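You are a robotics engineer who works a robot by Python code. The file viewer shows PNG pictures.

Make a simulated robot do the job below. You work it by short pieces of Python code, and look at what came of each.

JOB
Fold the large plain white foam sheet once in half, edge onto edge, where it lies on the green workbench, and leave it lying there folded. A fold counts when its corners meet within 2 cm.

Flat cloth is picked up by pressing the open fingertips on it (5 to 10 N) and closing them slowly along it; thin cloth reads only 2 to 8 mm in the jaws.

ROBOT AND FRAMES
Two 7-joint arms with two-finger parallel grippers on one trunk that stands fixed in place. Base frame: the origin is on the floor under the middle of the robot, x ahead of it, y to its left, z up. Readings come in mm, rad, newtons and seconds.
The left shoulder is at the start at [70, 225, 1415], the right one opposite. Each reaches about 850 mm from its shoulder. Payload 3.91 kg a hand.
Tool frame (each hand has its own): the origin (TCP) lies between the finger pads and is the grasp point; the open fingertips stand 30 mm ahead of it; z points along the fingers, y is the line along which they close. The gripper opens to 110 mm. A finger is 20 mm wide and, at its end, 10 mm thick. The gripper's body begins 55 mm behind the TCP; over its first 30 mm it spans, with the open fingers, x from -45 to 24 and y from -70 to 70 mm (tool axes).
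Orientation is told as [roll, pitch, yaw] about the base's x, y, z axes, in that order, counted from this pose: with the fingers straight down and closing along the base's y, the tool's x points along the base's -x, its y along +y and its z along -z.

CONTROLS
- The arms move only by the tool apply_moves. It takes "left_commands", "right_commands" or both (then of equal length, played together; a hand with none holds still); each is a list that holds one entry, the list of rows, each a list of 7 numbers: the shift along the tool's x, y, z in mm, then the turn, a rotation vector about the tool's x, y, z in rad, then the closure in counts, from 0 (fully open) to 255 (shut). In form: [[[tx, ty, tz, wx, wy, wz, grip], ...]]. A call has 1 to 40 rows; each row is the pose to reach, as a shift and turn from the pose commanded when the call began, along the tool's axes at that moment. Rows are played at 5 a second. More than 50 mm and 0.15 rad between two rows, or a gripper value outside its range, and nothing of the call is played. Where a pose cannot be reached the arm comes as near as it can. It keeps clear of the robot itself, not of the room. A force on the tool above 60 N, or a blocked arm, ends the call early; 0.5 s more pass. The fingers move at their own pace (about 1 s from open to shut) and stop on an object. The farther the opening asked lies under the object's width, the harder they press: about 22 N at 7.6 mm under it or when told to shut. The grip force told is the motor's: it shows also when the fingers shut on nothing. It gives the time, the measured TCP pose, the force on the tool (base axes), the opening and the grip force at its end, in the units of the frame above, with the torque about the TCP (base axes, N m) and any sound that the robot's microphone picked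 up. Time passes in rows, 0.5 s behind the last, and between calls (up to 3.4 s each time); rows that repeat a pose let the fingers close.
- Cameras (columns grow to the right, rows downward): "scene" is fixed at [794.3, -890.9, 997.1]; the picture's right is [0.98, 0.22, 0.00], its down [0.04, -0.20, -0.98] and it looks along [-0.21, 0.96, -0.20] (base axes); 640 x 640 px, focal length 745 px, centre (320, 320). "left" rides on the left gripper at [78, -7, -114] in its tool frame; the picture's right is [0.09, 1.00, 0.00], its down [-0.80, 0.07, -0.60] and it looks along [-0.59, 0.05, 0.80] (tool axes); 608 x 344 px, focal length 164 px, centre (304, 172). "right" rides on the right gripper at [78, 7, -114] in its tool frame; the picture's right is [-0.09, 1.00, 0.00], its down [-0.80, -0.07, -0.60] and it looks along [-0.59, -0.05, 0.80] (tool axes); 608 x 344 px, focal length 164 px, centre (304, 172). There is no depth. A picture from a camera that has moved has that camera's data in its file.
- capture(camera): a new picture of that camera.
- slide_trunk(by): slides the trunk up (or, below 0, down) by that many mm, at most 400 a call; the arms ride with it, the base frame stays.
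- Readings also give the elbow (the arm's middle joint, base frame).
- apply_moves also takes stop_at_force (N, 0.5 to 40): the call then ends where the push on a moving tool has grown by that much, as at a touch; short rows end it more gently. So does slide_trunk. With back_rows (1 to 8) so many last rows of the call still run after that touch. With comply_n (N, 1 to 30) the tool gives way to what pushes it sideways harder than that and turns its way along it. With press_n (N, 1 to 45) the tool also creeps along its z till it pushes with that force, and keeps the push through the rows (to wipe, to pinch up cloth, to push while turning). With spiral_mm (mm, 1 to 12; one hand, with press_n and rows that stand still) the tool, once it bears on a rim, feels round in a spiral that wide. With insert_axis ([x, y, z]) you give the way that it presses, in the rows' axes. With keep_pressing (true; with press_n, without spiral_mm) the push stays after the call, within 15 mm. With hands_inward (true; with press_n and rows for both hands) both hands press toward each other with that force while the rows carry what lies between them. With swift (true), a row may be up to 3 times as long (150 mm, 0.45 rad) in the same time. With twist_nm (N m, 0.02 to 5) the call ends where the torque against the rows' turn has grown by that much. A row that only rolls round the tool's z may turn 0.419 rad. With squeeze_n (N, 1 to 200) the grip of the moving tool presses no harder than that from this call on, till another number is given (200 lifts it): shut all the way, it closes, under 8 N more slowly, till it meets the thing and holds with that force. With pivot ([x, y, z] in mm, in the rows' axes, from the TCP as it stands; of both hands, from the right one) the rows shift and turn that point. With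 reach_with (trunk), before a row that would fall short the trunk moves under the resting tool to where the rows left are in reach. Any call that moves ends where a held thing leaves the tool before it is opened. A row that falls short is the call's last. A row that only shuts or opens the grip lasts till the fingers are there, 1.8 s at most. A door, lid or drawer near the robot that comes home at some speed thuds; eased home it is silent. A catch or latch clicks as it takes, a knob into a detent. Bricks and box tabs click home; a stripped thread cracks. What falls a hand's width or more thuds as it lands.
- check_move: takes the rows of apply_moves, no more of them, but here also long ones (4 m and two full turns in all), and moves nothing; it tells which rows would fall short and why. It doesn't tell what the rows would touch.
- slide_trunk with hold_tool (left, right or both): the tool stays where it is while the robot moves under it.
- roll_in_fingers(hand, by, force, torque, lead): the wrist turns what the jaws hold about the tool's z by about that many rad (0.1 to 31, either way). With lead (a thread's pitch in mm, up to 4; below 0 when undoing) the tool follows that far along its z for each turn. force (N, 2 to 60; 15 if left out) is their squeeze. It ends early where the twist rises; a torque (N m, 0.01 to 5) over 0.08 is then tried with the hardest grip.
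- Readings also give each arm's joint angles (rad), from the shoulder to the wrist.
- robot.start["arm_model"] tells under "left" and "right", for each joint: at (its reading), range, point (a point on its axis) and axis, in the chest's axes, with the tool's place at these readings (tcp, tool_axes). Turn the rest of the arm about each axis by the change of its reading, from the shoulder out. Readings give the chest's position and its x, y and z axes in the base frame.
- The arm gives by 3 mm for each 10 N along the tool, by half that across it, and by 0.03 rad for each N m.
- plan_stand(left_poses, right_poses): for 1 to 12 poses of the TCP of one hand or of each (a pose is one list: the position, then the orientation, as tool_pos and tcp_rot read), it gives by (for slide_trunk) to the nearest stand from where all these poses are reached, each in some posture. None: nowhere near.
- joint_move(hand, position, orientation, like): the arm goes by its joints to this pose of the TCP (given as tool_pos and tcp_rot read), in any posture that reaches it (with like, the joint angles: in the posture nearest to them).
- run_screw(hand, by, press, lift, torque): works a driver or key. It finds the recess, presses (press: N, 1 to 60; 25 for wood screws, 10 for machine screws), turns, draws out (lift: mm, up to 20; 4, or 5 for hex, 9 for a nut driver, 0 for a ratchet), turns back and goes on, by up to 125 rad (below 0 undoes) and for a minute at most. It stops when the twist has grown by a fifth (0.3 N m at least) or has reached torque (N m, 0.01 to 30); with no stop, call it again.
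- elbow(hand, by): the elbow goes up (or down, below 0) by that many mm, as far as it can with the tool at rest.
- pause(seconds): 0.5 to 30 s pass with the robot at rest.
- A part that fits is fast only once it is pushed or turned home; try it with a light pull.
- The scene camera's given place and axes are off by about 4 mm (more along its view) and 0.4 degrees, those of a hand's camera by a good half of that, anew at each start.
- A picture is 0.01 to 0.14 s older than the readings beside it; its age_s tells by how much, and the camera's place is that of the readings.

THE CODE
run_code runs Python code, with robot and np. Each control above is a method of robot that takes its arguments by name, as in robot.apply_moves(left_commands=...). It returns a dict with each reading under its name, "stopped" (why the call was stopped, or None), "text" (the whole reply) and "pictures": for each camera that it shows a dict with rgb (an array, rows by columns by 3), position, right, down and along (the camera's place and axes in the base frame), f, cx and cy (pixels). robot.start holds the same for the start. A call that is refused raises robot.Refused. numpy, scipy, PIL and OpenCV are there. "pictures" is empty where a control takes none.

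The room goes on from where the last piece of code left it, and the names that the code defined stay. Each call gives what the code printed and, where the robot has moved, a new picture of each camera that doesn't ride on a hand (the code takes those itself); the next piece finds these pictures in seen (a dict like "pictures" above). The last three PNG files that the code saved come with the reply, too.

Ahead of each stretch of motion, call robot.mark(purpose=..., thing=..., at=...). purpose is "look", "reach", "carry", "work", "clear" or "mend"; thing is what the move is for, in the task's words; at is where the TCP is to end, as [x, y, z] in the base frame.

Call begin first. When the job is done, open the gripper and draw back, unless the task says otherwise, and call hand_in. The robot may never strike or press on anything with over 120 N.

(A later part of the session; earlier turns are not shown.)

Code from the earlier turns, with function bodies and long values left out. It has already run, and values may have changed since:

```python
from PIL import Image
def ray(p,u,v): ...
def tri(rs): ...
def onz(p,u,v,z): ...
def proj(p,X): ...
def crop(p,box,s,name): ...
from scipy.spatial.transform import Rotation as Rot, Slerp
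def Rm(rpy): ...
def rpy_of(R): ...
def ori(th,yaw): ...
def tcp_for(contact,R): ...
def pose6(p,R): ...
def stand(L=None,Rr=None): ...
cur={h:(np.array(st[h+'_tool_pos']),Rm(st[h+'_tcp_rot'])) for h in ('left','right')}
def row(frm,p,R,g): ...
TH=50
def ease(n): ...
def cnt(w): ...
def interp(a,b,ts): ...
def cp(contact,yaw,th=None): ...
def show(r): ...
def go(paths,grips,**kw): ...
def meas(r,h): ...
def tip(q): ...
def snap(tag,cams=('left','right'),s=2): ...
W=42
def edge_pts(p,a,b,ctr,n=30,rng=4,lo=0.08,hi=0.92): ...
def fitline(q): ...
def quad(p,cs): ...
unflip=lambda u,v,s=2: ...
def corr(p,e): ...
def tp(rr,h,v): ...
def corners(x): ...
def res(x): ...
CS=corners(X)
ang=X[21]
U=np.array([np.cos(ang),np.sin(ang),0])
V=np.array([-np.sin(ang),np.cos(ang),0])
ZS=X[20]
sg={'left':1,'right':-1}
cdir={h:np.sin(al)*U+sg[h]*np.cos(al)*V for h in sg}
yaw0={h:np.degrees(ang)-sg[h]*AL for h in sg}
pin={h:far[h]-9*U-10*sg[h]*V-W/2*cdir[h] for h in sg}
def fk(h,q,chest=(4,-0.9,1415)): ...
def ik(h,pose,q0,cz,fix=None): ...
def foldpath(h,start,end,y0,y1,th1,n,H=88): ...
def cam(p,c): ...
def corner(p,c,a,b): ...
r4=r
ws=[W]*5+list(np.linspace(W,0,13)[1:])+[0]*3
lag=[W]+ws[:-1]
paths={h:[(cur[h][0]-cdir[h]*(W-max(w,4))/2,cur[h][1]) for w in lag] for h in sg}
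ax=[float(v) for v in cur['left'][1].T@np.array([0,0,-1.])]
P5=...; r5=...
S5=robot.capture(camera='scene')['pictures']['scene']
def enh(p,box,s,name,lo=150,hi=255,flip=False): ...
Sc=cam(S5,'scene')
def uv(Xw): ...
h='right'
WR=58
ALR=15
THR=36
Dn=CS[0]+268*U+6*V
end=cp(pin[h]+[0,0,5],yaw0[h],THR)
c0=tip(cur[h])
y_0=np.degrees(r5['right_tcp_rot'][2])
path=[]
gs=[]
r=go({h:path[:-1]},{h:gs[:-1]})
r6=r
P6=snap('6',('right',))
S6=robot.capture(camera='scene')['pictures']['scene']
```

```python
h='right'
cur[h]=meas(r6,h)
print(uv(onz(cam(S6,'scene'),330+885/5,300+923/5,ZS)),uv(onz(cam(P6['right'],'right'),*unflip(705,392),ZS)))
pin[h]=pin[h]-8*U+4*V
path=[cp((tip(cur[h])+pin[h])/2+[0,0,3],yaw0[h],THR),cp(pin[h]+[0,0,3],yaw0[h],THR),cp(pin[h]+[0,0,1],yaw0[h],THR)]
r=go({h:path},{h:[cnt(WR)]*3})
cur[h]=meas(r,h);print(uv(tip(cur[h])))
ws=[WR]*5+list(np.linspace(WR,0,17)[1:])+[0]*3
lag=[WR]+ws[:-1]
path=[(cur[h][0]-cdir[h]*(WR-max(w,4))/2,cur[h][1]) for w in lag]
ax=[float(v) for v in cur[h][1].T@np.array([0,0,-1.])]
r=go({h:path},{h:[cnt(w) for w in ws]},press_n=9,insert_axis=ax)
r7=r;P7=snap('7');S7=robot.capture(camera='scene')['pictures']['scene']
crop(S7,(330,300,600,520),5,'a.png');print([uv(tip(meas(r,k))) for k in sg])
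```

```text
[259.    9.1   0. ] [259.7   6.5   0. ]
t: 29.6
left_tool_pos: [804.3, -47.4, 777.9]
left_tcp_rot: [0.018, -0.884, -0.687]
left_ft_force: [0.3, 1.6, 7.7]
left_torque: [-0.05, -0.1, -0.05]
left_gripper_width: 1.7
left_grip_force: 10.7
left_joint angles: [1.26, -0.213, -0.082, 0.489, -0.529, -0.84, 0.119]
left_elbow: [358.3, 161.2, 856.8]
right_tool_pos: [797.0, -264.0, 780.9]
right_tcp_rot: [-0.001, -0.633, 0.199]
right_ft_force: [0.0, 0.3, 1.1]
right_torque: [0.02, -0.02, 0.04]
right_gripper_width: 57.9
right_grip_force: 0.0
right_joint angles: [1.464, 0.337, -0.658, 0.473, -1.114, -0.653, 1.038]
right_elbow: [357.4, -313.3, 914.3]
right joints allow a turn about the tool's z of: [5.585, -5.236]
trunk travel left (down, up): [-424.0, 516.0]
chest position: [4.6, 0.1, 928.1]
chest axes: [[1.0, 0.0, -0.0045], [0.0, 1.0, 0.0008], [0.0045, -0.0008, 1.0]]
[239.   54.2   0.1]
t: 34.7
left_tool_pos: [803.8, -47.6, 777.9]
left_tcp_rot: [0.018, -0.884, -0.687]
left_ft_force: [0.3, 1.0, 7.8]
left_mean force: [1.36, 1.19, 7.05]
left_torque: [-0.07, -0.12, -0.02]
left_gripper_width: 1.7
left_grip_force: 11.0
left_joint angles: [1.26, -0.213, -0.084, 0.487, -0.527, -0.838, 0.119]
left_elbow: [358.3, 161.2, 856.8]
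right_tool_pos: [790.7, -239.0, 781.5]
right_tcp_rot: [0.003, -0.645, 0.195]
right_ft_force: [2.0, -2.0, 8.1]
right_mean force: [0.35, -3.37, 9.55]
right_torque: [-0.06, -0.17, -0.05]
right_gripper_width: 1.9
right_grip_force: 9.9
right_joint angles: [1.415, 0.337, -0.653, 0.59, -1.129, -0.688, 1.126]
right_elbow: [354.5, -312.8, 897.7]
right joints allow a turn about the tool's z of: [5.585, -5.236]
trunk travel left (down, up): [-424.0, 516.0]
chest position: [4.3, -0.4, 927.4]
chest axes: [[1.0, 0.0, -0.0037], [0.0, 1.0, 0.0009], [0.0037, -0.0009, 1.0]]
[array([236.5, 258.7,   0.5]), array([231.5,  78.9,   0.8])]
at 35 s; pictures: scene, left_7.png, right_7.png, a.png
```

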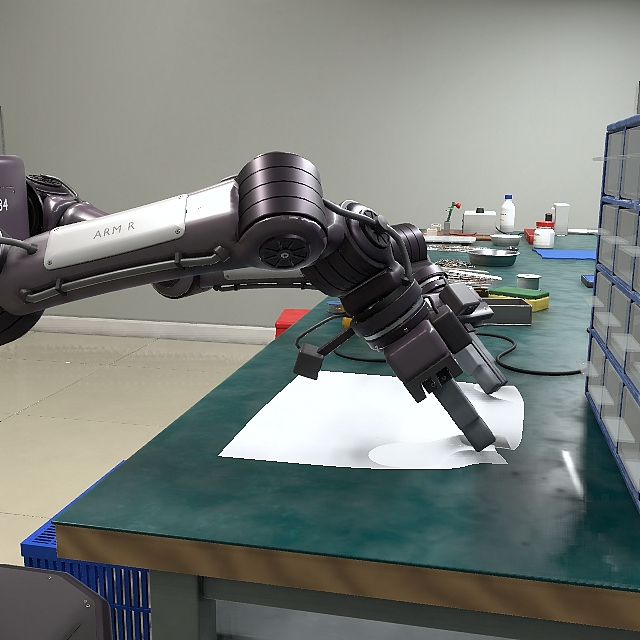

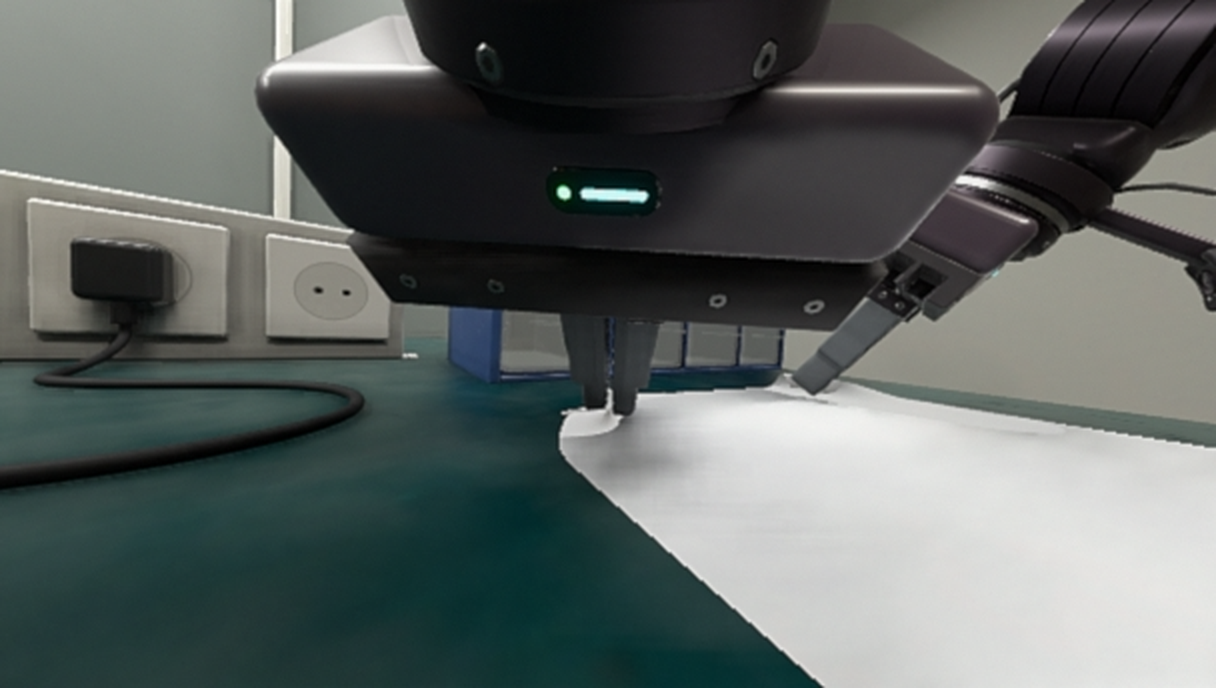

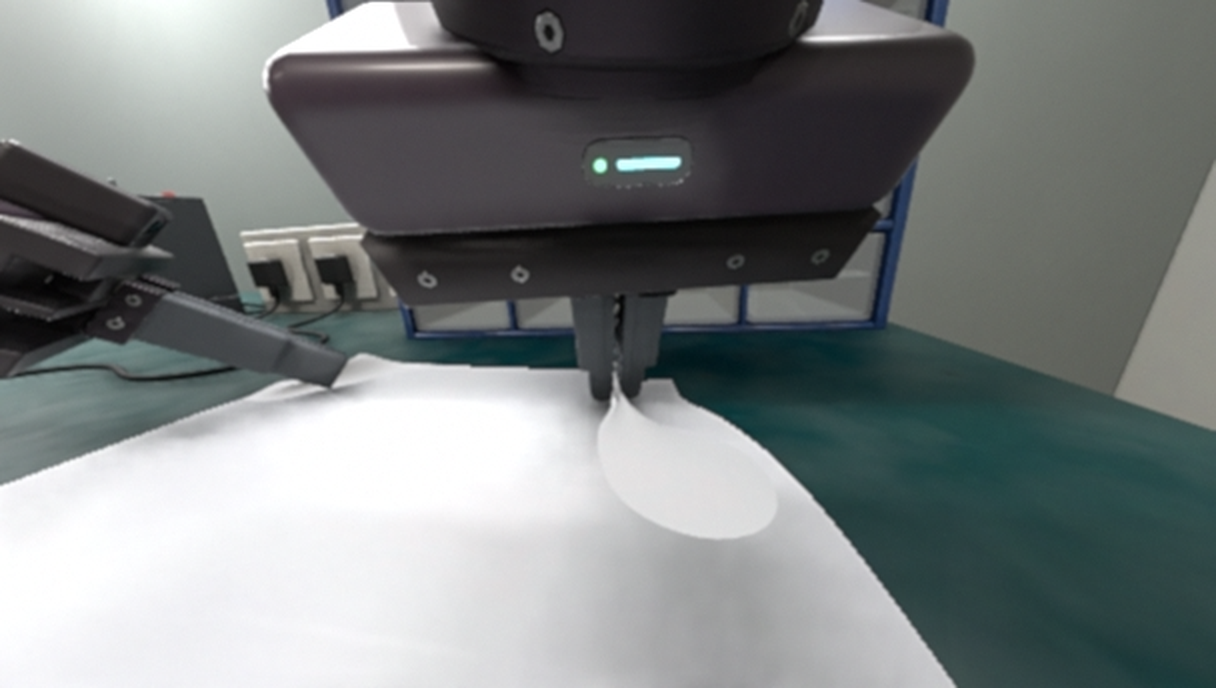

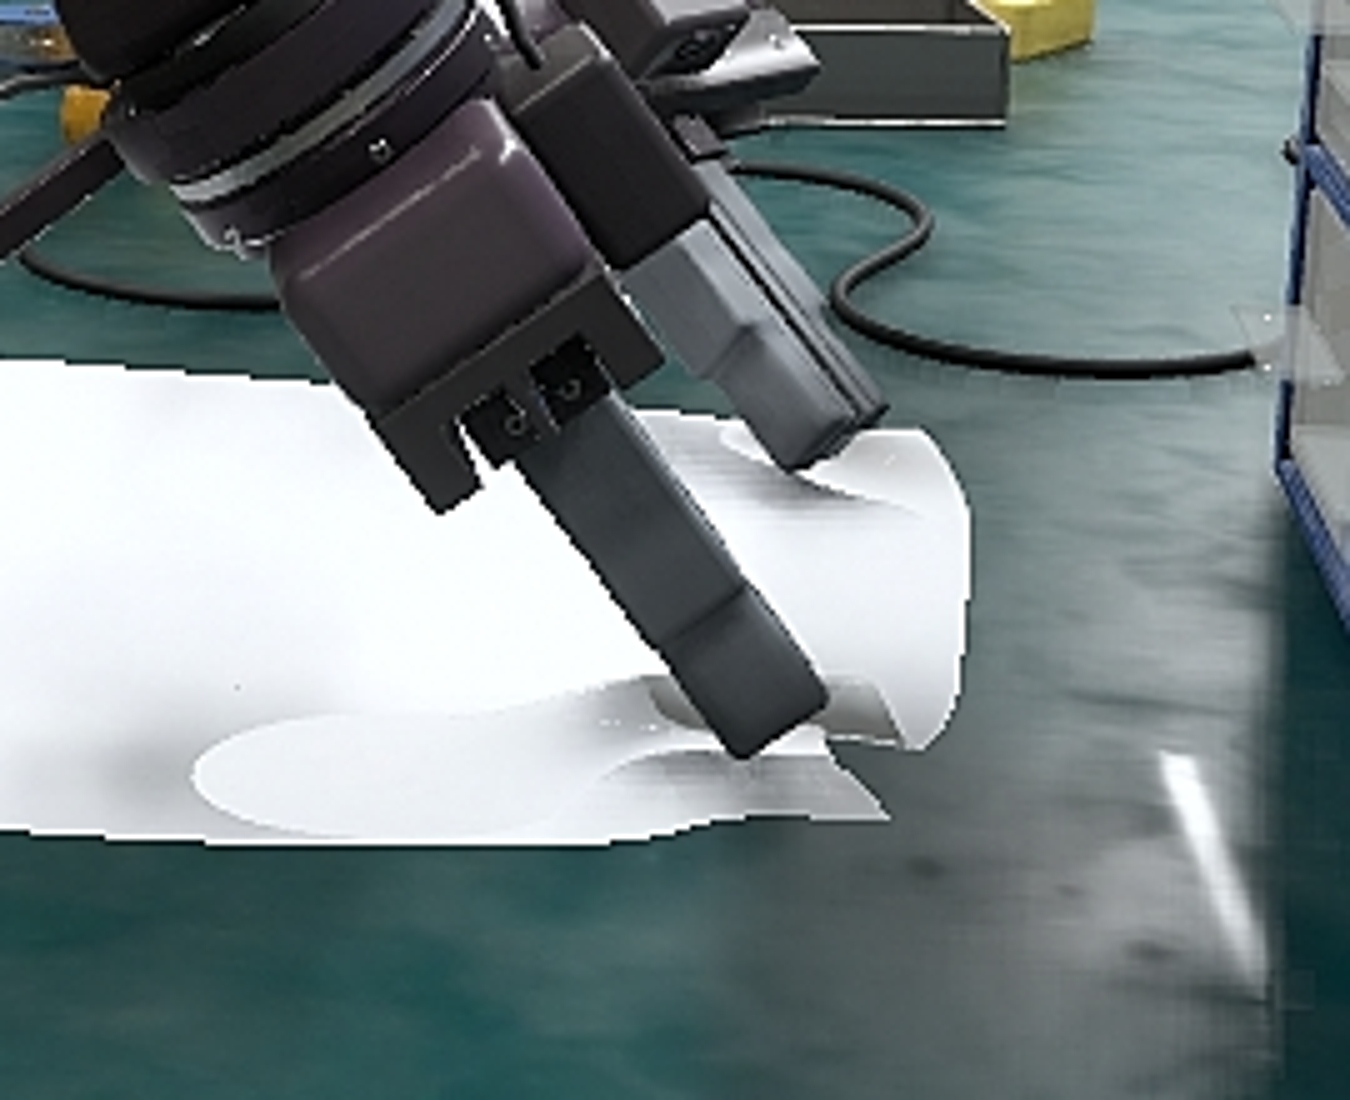

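```python
S7c=cam(S7,'scene');print('A',uv(onz(S7c,218,455.5,ZS)))
for h in sg: cur[h]=meas(r7,h)
Pg={h:tip(cur[h]) for h in sg};Rg={h:cur[h][1] for h in sg}
def RV(deg): return Rot.from_rotvec(-V*np.radians(deg)).as_matrix()
def RZ(deg): return Rot.from_rotvec([0,0,np.radians(deg)]).as_matrix()
bh=[(0,5),(2,15),(6,28),(12,42),(21,56),(32,69),(45,80),(60,88),(76,93),(92,95),(104,95)]
pit={'left':6,'right':18}
paths={}
for h in sg:
    paths[h]=[]
    for i,(b,z) in enumerate(bh):
        t=(i+1)/len(bh);R=RV(pit[h]*t)@Rg[h]
        paths[h].append((tcp_for(Pg[h]-b*U+[0,0,z]-sg[h]*V*2*t,R),R))
print(robot.check_move(**{h+'_commands':[[row(cur[h],*q,255) for q in paths[h]]] for h in sg})['text'])
robot.mark(purpose='work',thing='fold the white foam sheet, far edge onto near edge',at=[float(v) for v in tcp_for(Pg['left']-203*U+[0,0,6],Rg['left'])])
r=go(paths,{h:[255]*len(bh) for h in sg})
r8=r;P8=snap('8');S8=robot.capture(camera='scene')['pictures']['scene']
crop(S8,(170,240,540,520),4,'a.png');print([uv(tip(meas(r,k))) for k in sg])
```

```text
A [10.6 -2.1  0. ]
every row is in reach
t: 38.0
left_tool_pos: [697.8, -43.0, 867.2]
left_tcp_rot: [0.106, -0.951, -0.761]
left_ft_force: [-0.1, -0.4, 0.8]
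left_torque: [0.02, 0.01, 0.04]
left_gripper_width: 1.7
left_grip_force: 11.2
left_joint angles: [0.935, -0.29, -0.021, 1.318, -0.855, -1.285, 0.408]
left_elbow: [313.7, 134.9, 772.4]
right_tool_pos: [680.7, -227.6, 867.8]
right_tcp_rot: [-0.129, -0.932, 0.289]
right_ft_force: [-0.1, -0.3, -0.5]
right_torque: [0.01, 0.01, 0.01]
right_gripper_width: 1.9
right_grip_force: 10.9
right_joint angles: [1.103, 0.648, -0.473, 1.581, -1.346, -0.806, 1.602]
right_elbow: [296.8, -397.3, 833.0]
left joints allow a turn about the tool's z of: [5.411, 0.0]
right joints allow a turn about the tool's z of: [1.571, -4.887]
trunk travel left (down, up): [-424.0, 516.0]
chest position: [4.3, -0.9, 928.3]
chest axes: [[1.0, 0.0, -0.0051], [0.0, 1.0, 0.0014], [0.0051, -0.0014, 1.0]]
[array([132.6, 256.4,  91. ]), array([129.4,  83.1,  91.4])]
at 38 s; pictures: scene, left_8.png, right_8.png, a.png
```

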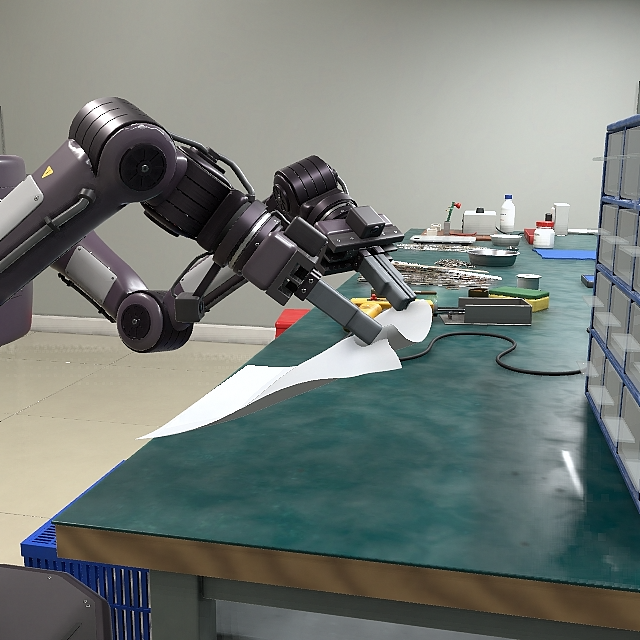

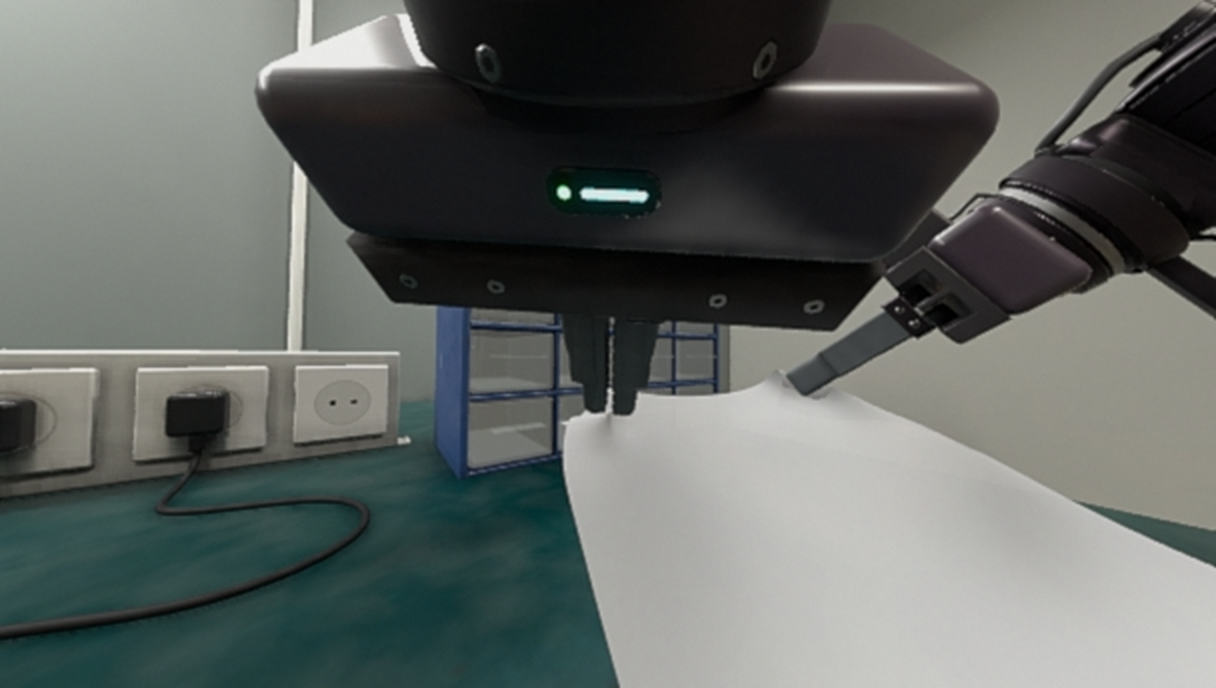

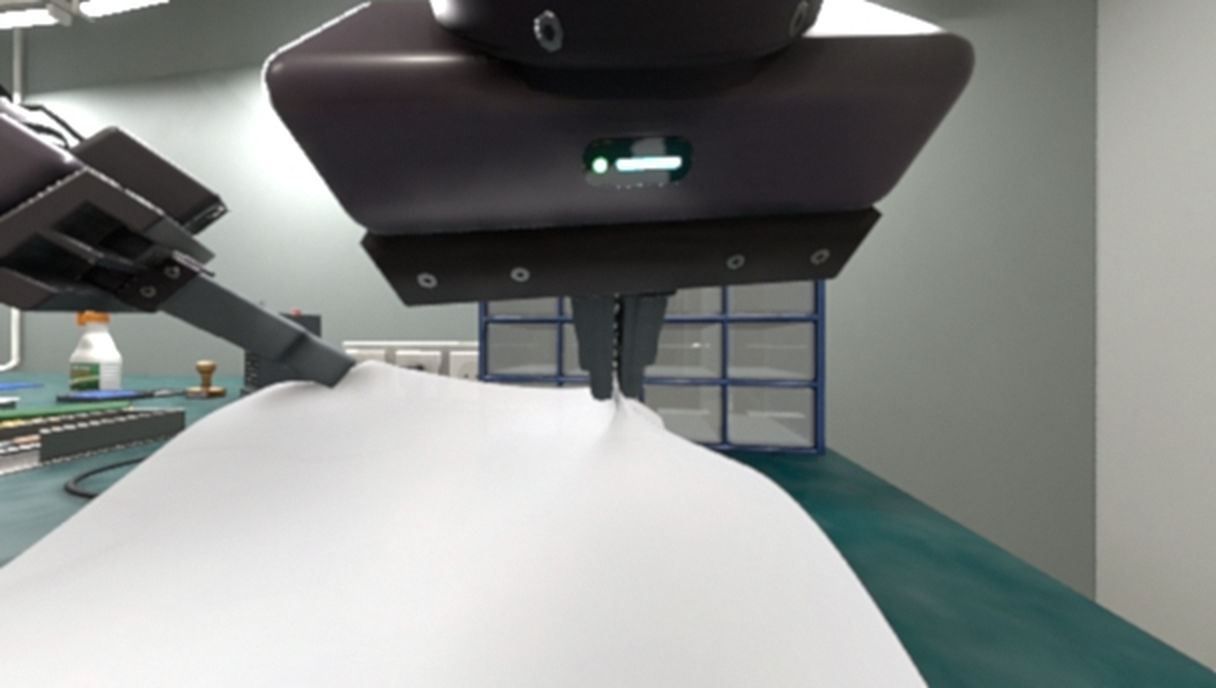

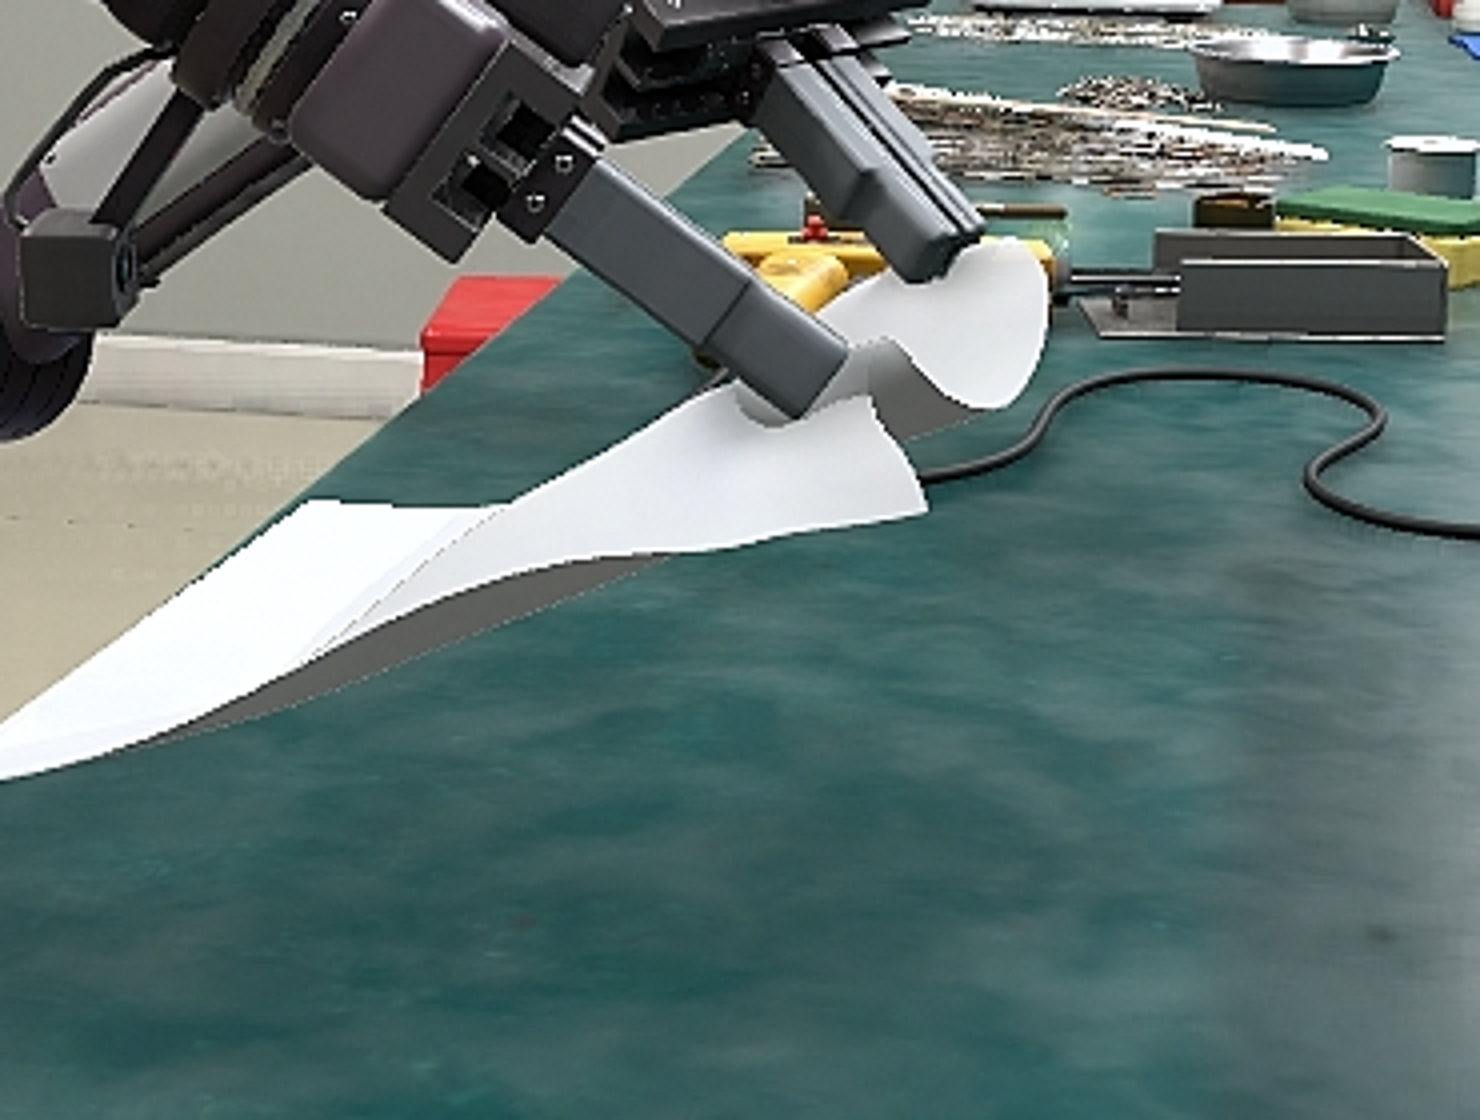

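```python
r=robot.pause(seconds=3);print(r['text'])
S9=robot.capture(camera='scene')['pictures']['scene']
crop(S8,(110,280,450,460),4,'a.png');crop(S9,(110,280,450,460),4,'b.png')
m8=S8['rgb'].min(axis=2)>170;m9=S9['rgb'].min(axis=2)>170
print((m8^m9)[290:450,120:440].sum(),m8[290:450,120:440].sum())
S9c=cam(S9,'scene')
print('A',uv(onz(S9c,137,438,ZS)),'B',uv(onz(S9c,247,365,ZS)))
print('D',uv(tri([ray(S9c,402,367.5),ray(cam(P8['right'],'right'),*unflip(665,428))])[0]))
```

```text
t: 41.0
left_tool_pos: [697.8, -42.9, 867.1]
left_tcp_rot: [0.106, -0.951, -0.761]
left_ft_force: [-0.1, 0.4, -0.1]
left_mean force: [0.02, 0.0, 0.12]
left_torque: [-0.02, 0.01, -0.01]
left_gripper_width: 1.7
left_grip_force: 11.5
left_joint angles: [0.934, -0.29, -0.021, 1.318, -0.855, -1.285, 0.408]
left_elbow: [313.7, 134.9, 772.4]
right_tool_pos: [680.6, -227.5, 867.8]
right_tcp_rot: [-0.129, -0.932, 0.289]
right_ft_force: [0.0, -1.1, 0.0]
right_mean force: [0.01, 0.05, 0.01]
right_torque: [0.01, 0.01, -0.02]
right_gripper_width: 1.9
right_grip_force: 11.4
right_joint angles: [1.103, 0.648, -0.473, 1.583, -1.346, -0.806, 1.602]
right_elbow: [296.8, -397.3, 833.0]
trunk travel left (down, up): [-424.0, 516.0]
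chest position: [4.2, -0.9, 928.3]
chest axes: [[1.0, 0.0, -0.005], [0.0, 1.0, 0.0014], [0.005, -0.0014, 1.0]]
285 10082
A [-79.7  15.8   0. ] B [-78.7 294.6   0. ]
D [160.9  59.6  72.8]
at 41 s; pictures: scene, a.png, b.png
```

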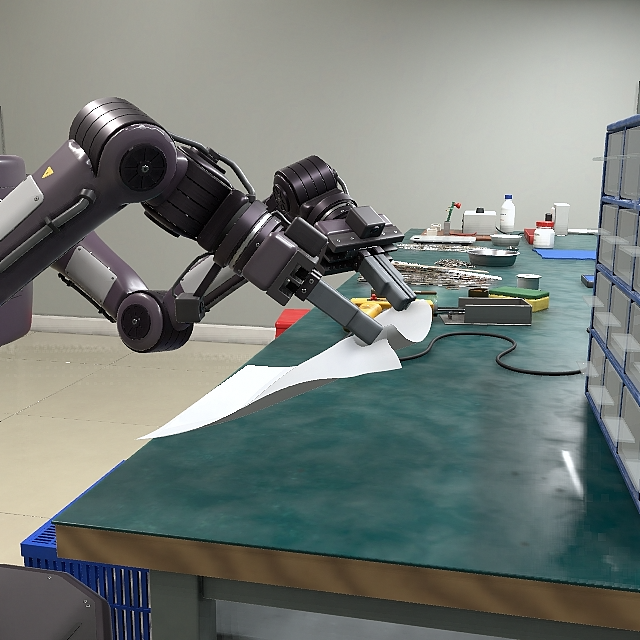

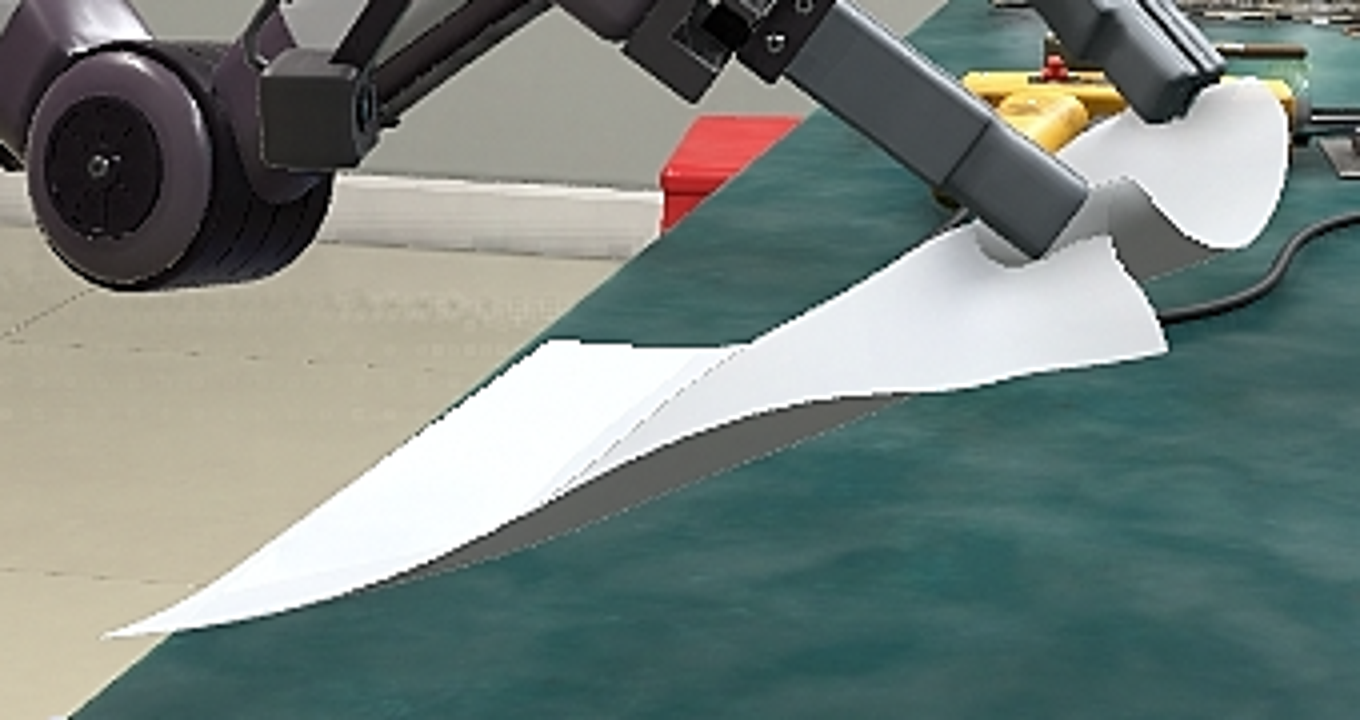

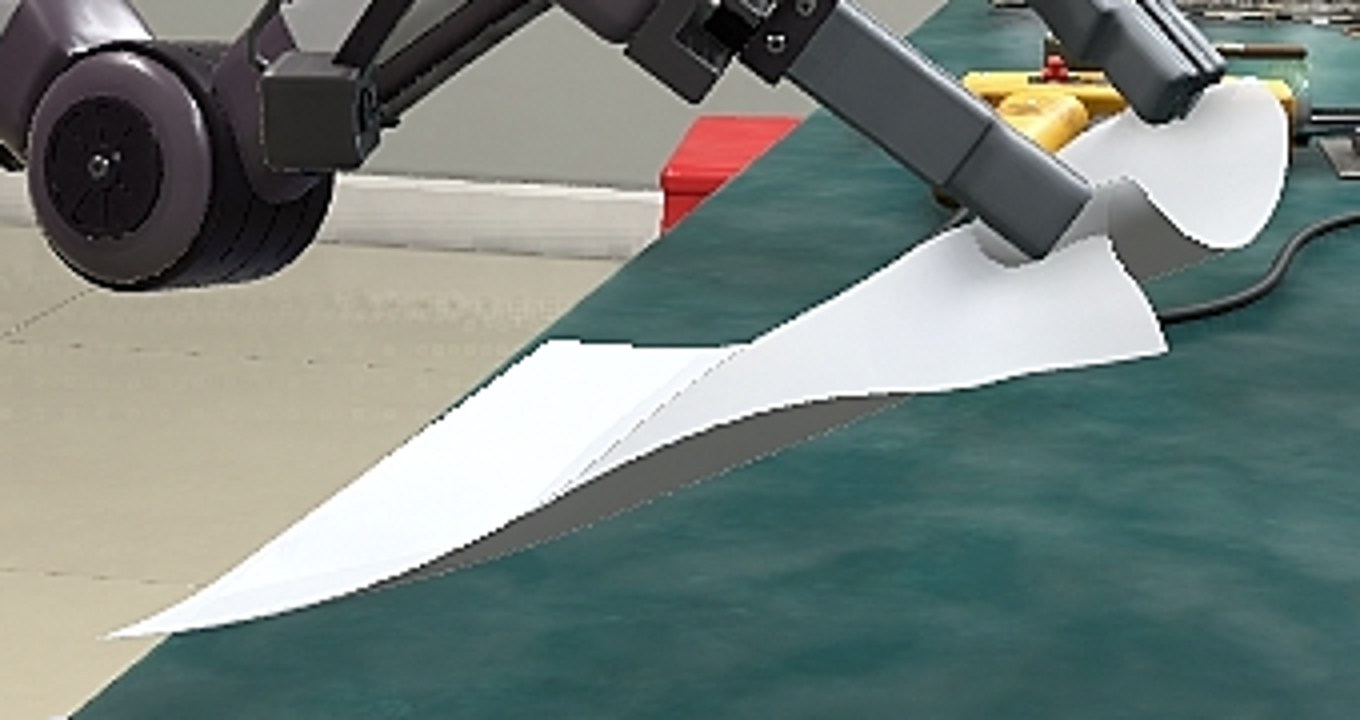

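```python
for h in sg: cur[h]=meas(r,h)
back=[(92,89),(74,83),(55,70),(37,53),(22,35),(10,18),(3,8),(0,3)]
paths={};grips={}
for h in sg:
    paths[h]=[]
    for i,(b,z) in enumerate(back):
        t=1-(i+1)/len(back);R=RV(pit[h]*t)@Rg[h]
        paths[h].append((tcp_for(Pg[h]-b*U+[0,0,z]-sg[h]*V*2*t,R),R))
    grips[h]=[255]*len(back)
    for w in (10,22,34,46,58,58):
        paths[h].append((tcp_for(Pg[h]+[0,0,3]+cdir[h]*w*0.35,Rg[h]),Rg[h]));grips[h].append(cnt(w))
print(robot.check_move(**{h+'_commands':[[row(cur[h],*q,255) for q in paths[h]]] for h in sg})['text'])
robot.mark(purpose='mend',thing='lay the white foam sheet back in its place',at=[float(v) for v in paths['left'][-1][0]])
r=go(paths,grips)
r10=r;P10=snap('10');S10=robot.capture(camera='scene')['pictures']['scene']
crop(S10,(170,300,540,520),4,'a.png');print([uv(tip(meas(r,k))) for k in sg])
```

```text
every row is in reach
t: 44.6
left_tool_pos: [819.1, -34.0, 780.5]
left_tcp_rot: [0.019, -0.89, -0.687]
left_ft_force: [0.0, -0.6, 0.4]
left_torque: [-0.02, 0.0, 0.05]
left_gripper_width: 57.3
left_grip_force: 0.1
left_joint angles: [1.358, -0.199, -0.045, 0.321, -0.506, -0.771, 0.054]
left_elbow: [360.5, 168.1, 887.1]
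right_tool_pos: [793.7, -258.9, 785.1]
right_tcp_rot: [0.008, -0.648, 0.196]
right_ft_force: [-0.6, 0.4, 0.0]
right_torque: [0.0, -0.01, 0.02]
right_gripper_width: 58.1
right_grip_force: 0.0
right_joint angles: [1.431, 0.354, -0.63, 0.552, -1.126, -0.675, 1.072]
right_elbow: [355.8, -320.5, 905.2]
left joints allow a turn about the tool's z of: [3.142, -1.396]
right joints allow a turn about the tool's z of: [5.76, -5.236]
trunk travel left (down, up): [-424.0, 516.0]
chest position: [5.6, -1.2, 927.2]
chest axes: [[1.0, 0.0, -0.006], [0.0, 1.0, 0.0012], [0.006, -0.0012, 1.0]]
[array([251. , 273.2,   3.2]), array([235.8,  59.4,   4.5])]
at 45 s; pictures: scene, left_10.png, right_10.png, a.png
```

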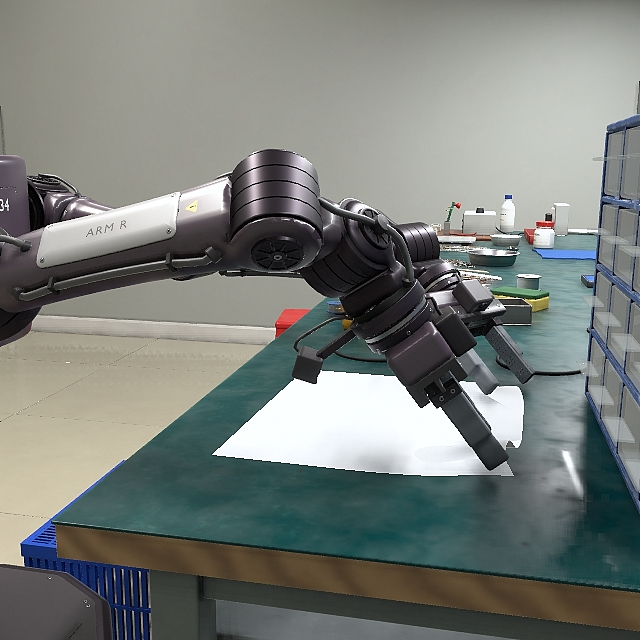

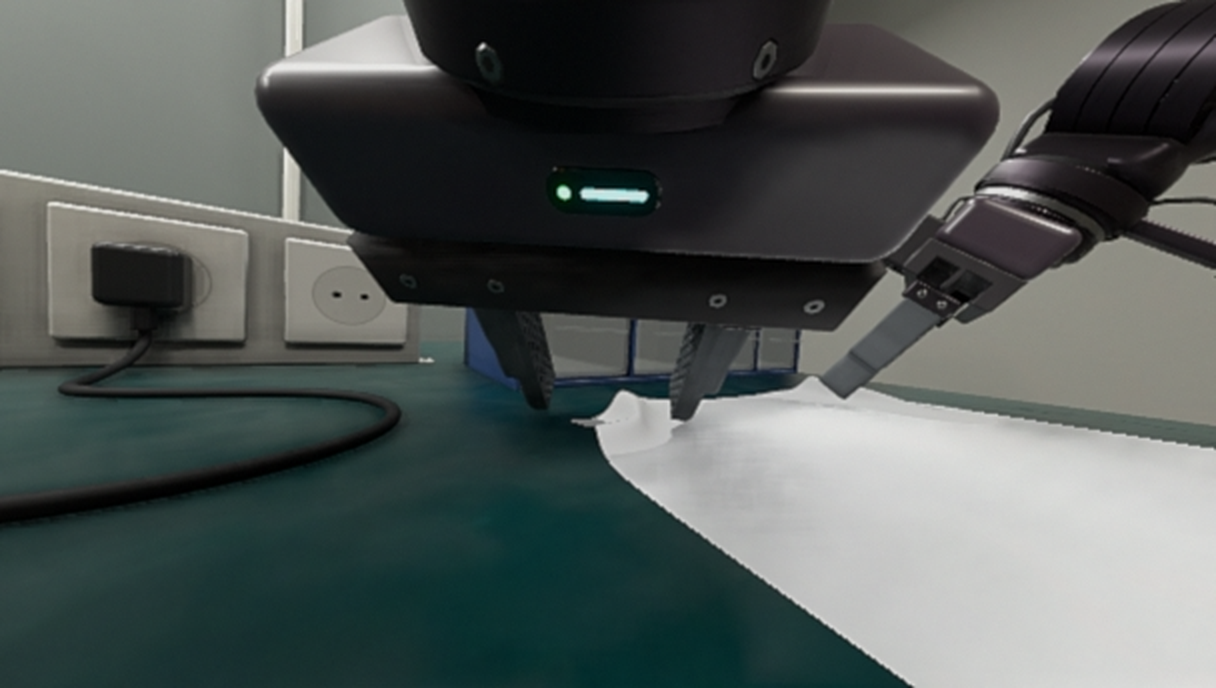

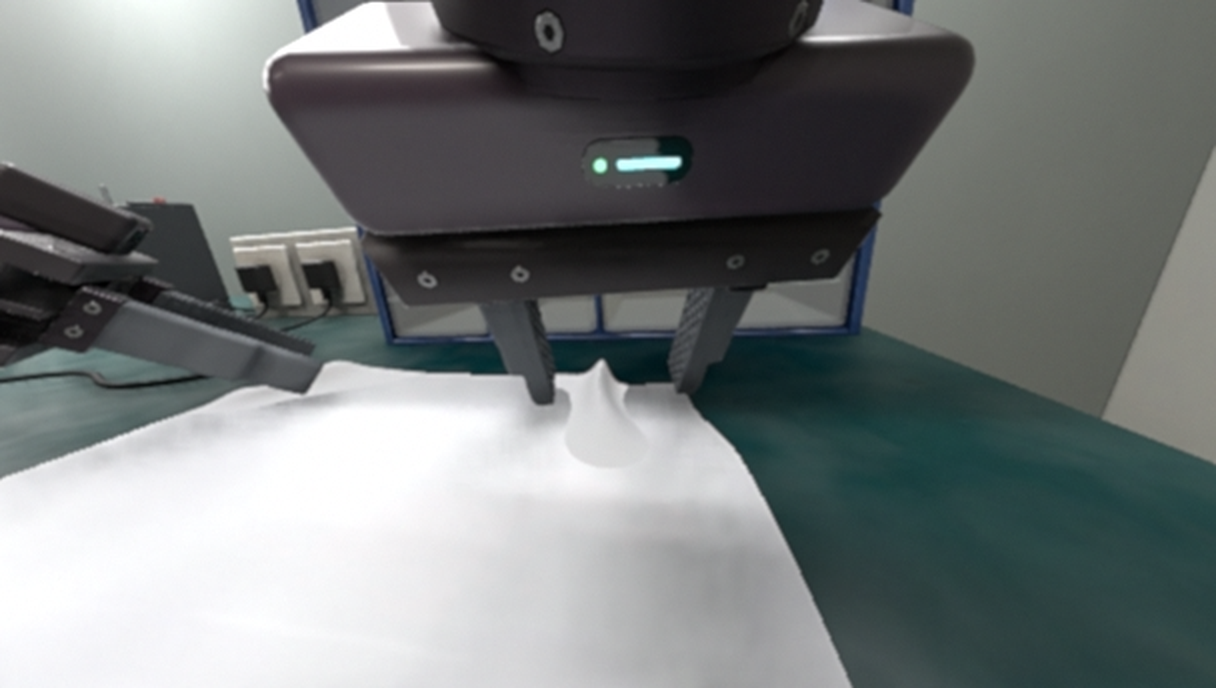

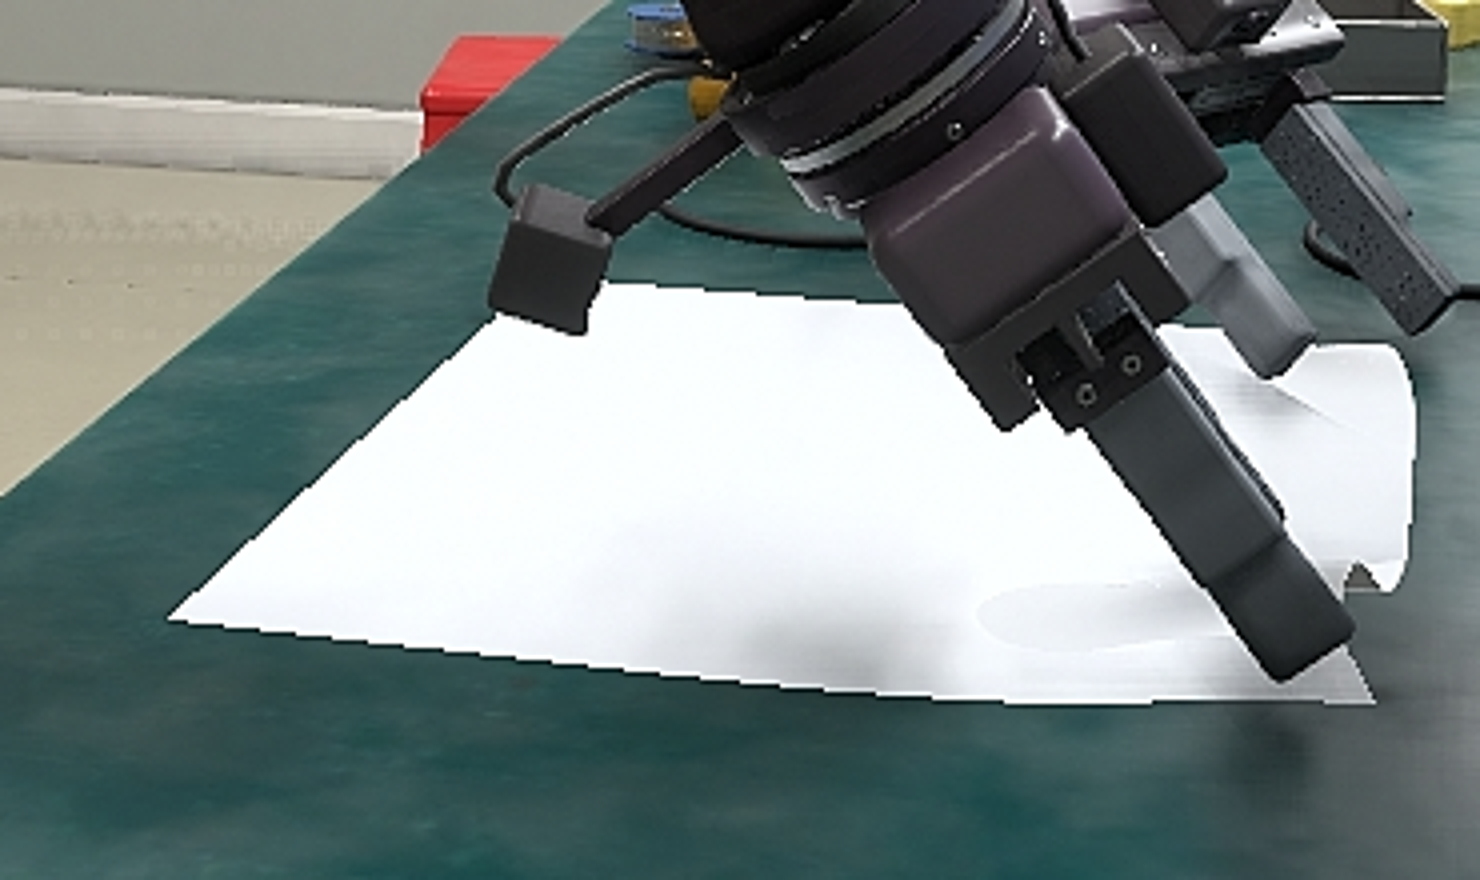

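```python
S10c=cam(S10,'scene');L10=cam(P10['left'],'left');R10=cam(P10['right'],'right')
print('A',uv(onz(S10c,170+168/4,300+619/4,ZS)),'D',uv(onz(S10c,514,475.8,ZS)))
print('C',uv(onz(L10,*unflip(571,422),ZS)),'footL',uv(onz(L10,*unflip(597,428),ZS)))
for n,q in dict(footR=(630,400),footR2=(562,405),end=(605,466),side=(712,425),side2=(750,475),far=(660,382),far2=(470,374)).items(): print(n,uv(onz(R10,*unflip(*q),ZS)))
print('crestR',uv(tri([ray(S10c,170+1357/4,300+562/4),ray(R10,*unflip(602,360)),ray(L10,*unflip(810,377))])[0]))
for h in sg:
    q=meas(r10,h);print(h,[uv(q[0]+q[1]@np.array([10,y,30])) for y in(-39,-29,29,39)])
enh(P10['left'],(250,170,400,250),9,'b.png',30,240,True)
enh(P10['right'],(240,165,390,245),9,'c.png',60,255,True)
```

```text
A [ 4.8 -2.   0. ] D [263.9  29.1   0. ]
C [252.5 291.4   0. ] footL [240.5 284.8   0. ]
footR [243.2  53.5   0. ]
footR2 [235.2  86.5   0. ]
end [191.6  55.5   0. ]
side [222.9  16.1   0. ]
side2 [192.7   7.1   0. ]
far [266.2  39.7   0. ]
far2 [272.2 162.2   0. ]
crestR [259.4  71.3  14.5]
left [array([228.7, 241.1,   2.7]), array([234.4, 249.4,   2.8]), array([267.5, 297. ,   3.5]), array([273.2, 305.2,   3.6])]
right [array([246. ,  21.8,   4.2]), array([243.4,  31.4,   4.3]), array([228.2,  87.4,   4.6]), array([225.5,  97. ,   4.7])]
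at 45 s; pictures: b.png, c.png
```

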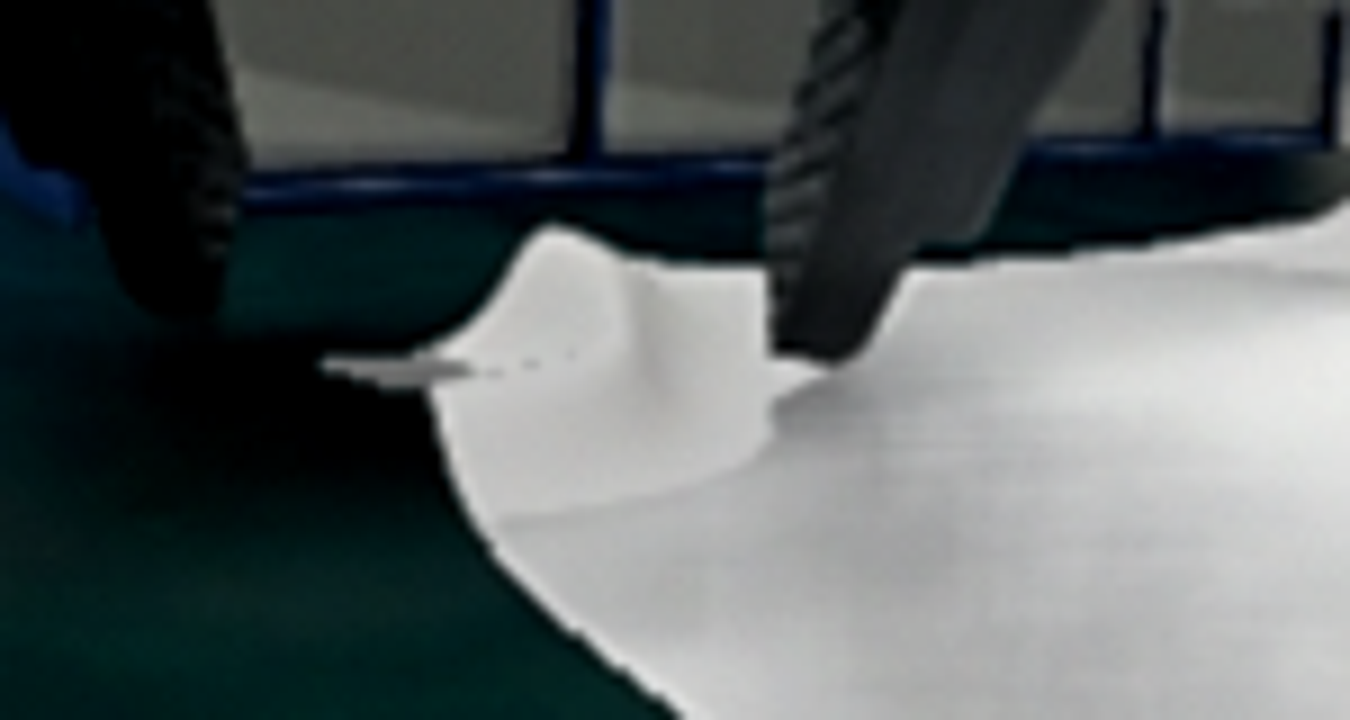

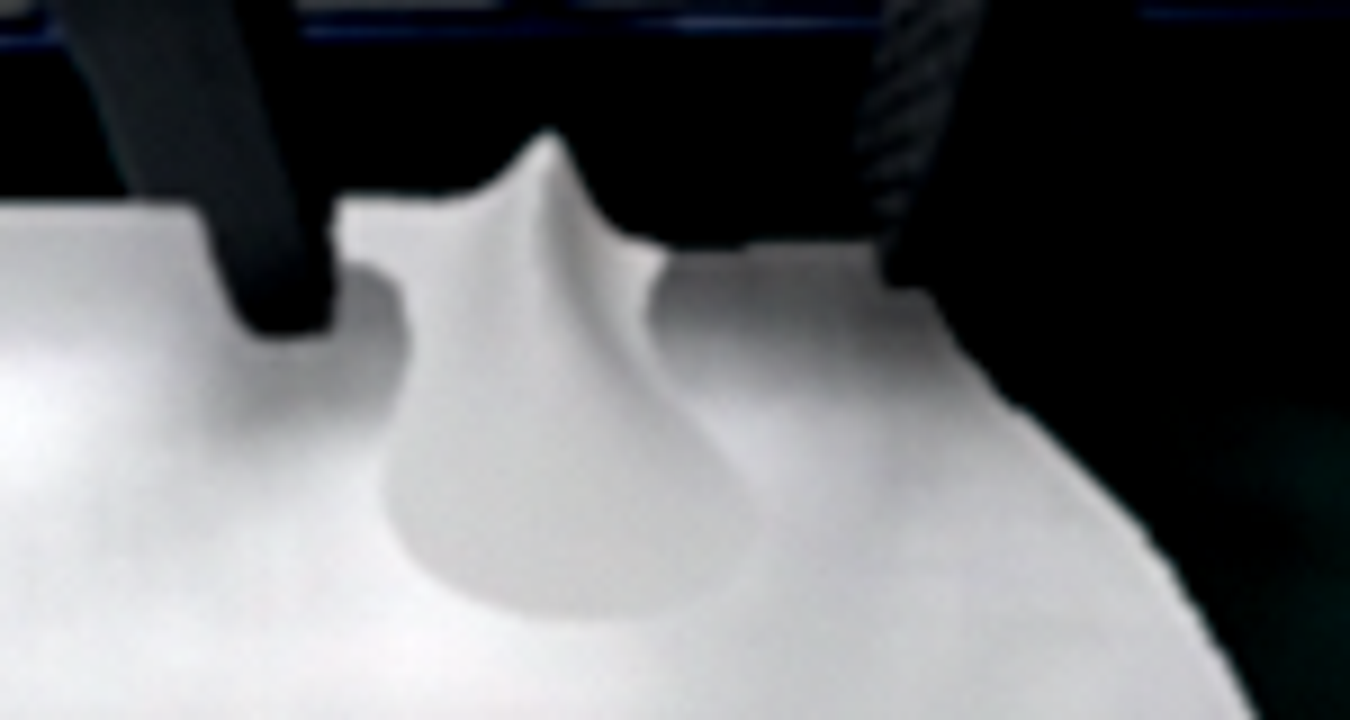

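```python
def W3(u,v,z=0): return CS[0]+u*U+v*V+np.array([0,0,z])
for h in sg: cur[h]=meas(r10,h)
w0={'left':34,'right':42};w1={'left':54,'right':74}
ctr={'left':W3(229.5,253)+17*cdir['left'],'right':W3(247,66)}
robot.mark(purpose='mend',thing='smooth the ridges out of the white foam sheet',at=[float(v) for v in tcp_for(ctr['right'],cur['right'][1])])
paths={};grips={}
for h in sg:
    R=cur[h][1];c0=tip(cur[h])
    paths[h]=[(tcp_for(c0+(ctr[h]+[0,0,4]-c0)*t+[0,0,dz],R),R) for t,dz in((.3,2),(.7,2),(1,1),(1,-2))]
    grips[h]=[cnt(w0[h])]*4
r=go(paths,grips)
for h in sg: cur[h]=meas(r,h)
print([uv(tip(cur[k])) for k in sg])
n=6;paths={};grips={}
for h in sg:
    ws=[w0[h]]*5+list(np.linspace(w0[h],w1[h],n+1)[1:])+[w1[h]]*2;lag=[w0[h]]+ws[:-1]
    paths[h]=[(cur[h][0]+cdir[h]*(w-w0[h])/2,cur[h][1]) for w in lag];grips[h]=[cnt(w) for w in ws]
th=np.radians(44)
r=go(paths,grips,press_n=7,insert_axis=[float(np.sin(th)),0,float(np.cos(th))])
r11=r;P11=snap('11');S11=robot.capture(camera='scene')['pictures']['scene']
crop(S11,(170,300,540,520),4,'a.png');print([uv(tip(meas(r,k))) for k in sg])
```

```text
t: 46.6
left_tool_pos: [804.2, -39.5, 781.0]
left_tcp_rot: [0.019, -0.89, -0.69]
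left_ft_force: [0.7, 0.2, 0.5]
left_torque: [0.0, 0.01, -0.01]
left_gripper_width: 34.5
left_grip_force: 0.1
left_joint angles: [1.241, -0.19, -0.096, 0.536, -0.572, -0.848, 0.161]
left_elbow: [355.1, 167.1, 852.2]
right_tool_pos: [806.4, -253.4, 782.9]
right_tcp_rot: [0.002, -0.646, 0.199]
right_ft_force: [-1.0, -0.4, -0.2]
right_torque: [-0.01, -0.01, -0.02]
right_gripper_width: 42.2
right_grip_force: 0.1
right_joint angles: [1.485, 0.293, -0.641, 0.405, -1.059, -0.661, 0.984]
right_elbow: [361.9, -298.3, 917.3]
left joints allow a turn about the tool's z of: [5.411, -1.047]
right joints allow a turn about the tool's z of: [5.585, -5.236]
trunk travel left (down, up): [-424.0, 516.0]
chest position: [5.6, -1.1, 927.2]
chest axes: [[1.0, 0.0, -0.006], [0.0, 1.0, 0.0011], [0.006, -0.0011, 1.0]]
[array([236.5, 266.7,   3.7]), array([248.1,  65.5,   2.2])]
t: 49.8
left_tool_pos: [809.9, -33.6, 777.8]
left_tcp_rot: [0.01, -0.9, -0.684]
left_ft_force: [-1.6, -1.8, 7.5]
left_torque: [-0.28, 0.1, -0.07]
left_gripper_width: 53.8
left_grip_force: 0.9
left_joint angles: [1.281, -0.185, -0.073, 0.447, -0.559, -0.799, 0.119]
left_elbow: [355.9, 168.3, 863.3]
right_tool_pos: [809.0, -267.5, 780.1]
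right_tcp_rot: [-0.001, -0.654, 0.203]
right_ft_force: [-0.4, 2.4, 7.0]
right_torque: [-0.05, -0.06, 0.02]
right_gripper_width: 73.2
right_grip_force: 0.0
right_joint angles: [1.504, 0.291, -0.634, 0.333, -1.028, -0.634, 0.911]
right_elbow: [362.8, -296.8, 924.7]
left joints allow a turn about the tool's z of: [3.491, -1.222]
right joints allow a turn about the tool's z of: [4.712, -4.014]
trunk travel left (down, up): [-424.0, 516.0]
chest position: [3.9, -0.5, 927.5]
chest axes: [[1.0, -0.0002, -0.0033], [0.0002, 1.0, 0.0006], [0.0033, -0.0006, 1.0]]
[array([241.9, 272.6,   0.6]), array([251.8,  51.7,  -0.5])]
at 50 s; pictures: scene, left_11.png, right_11.png, a.png
```

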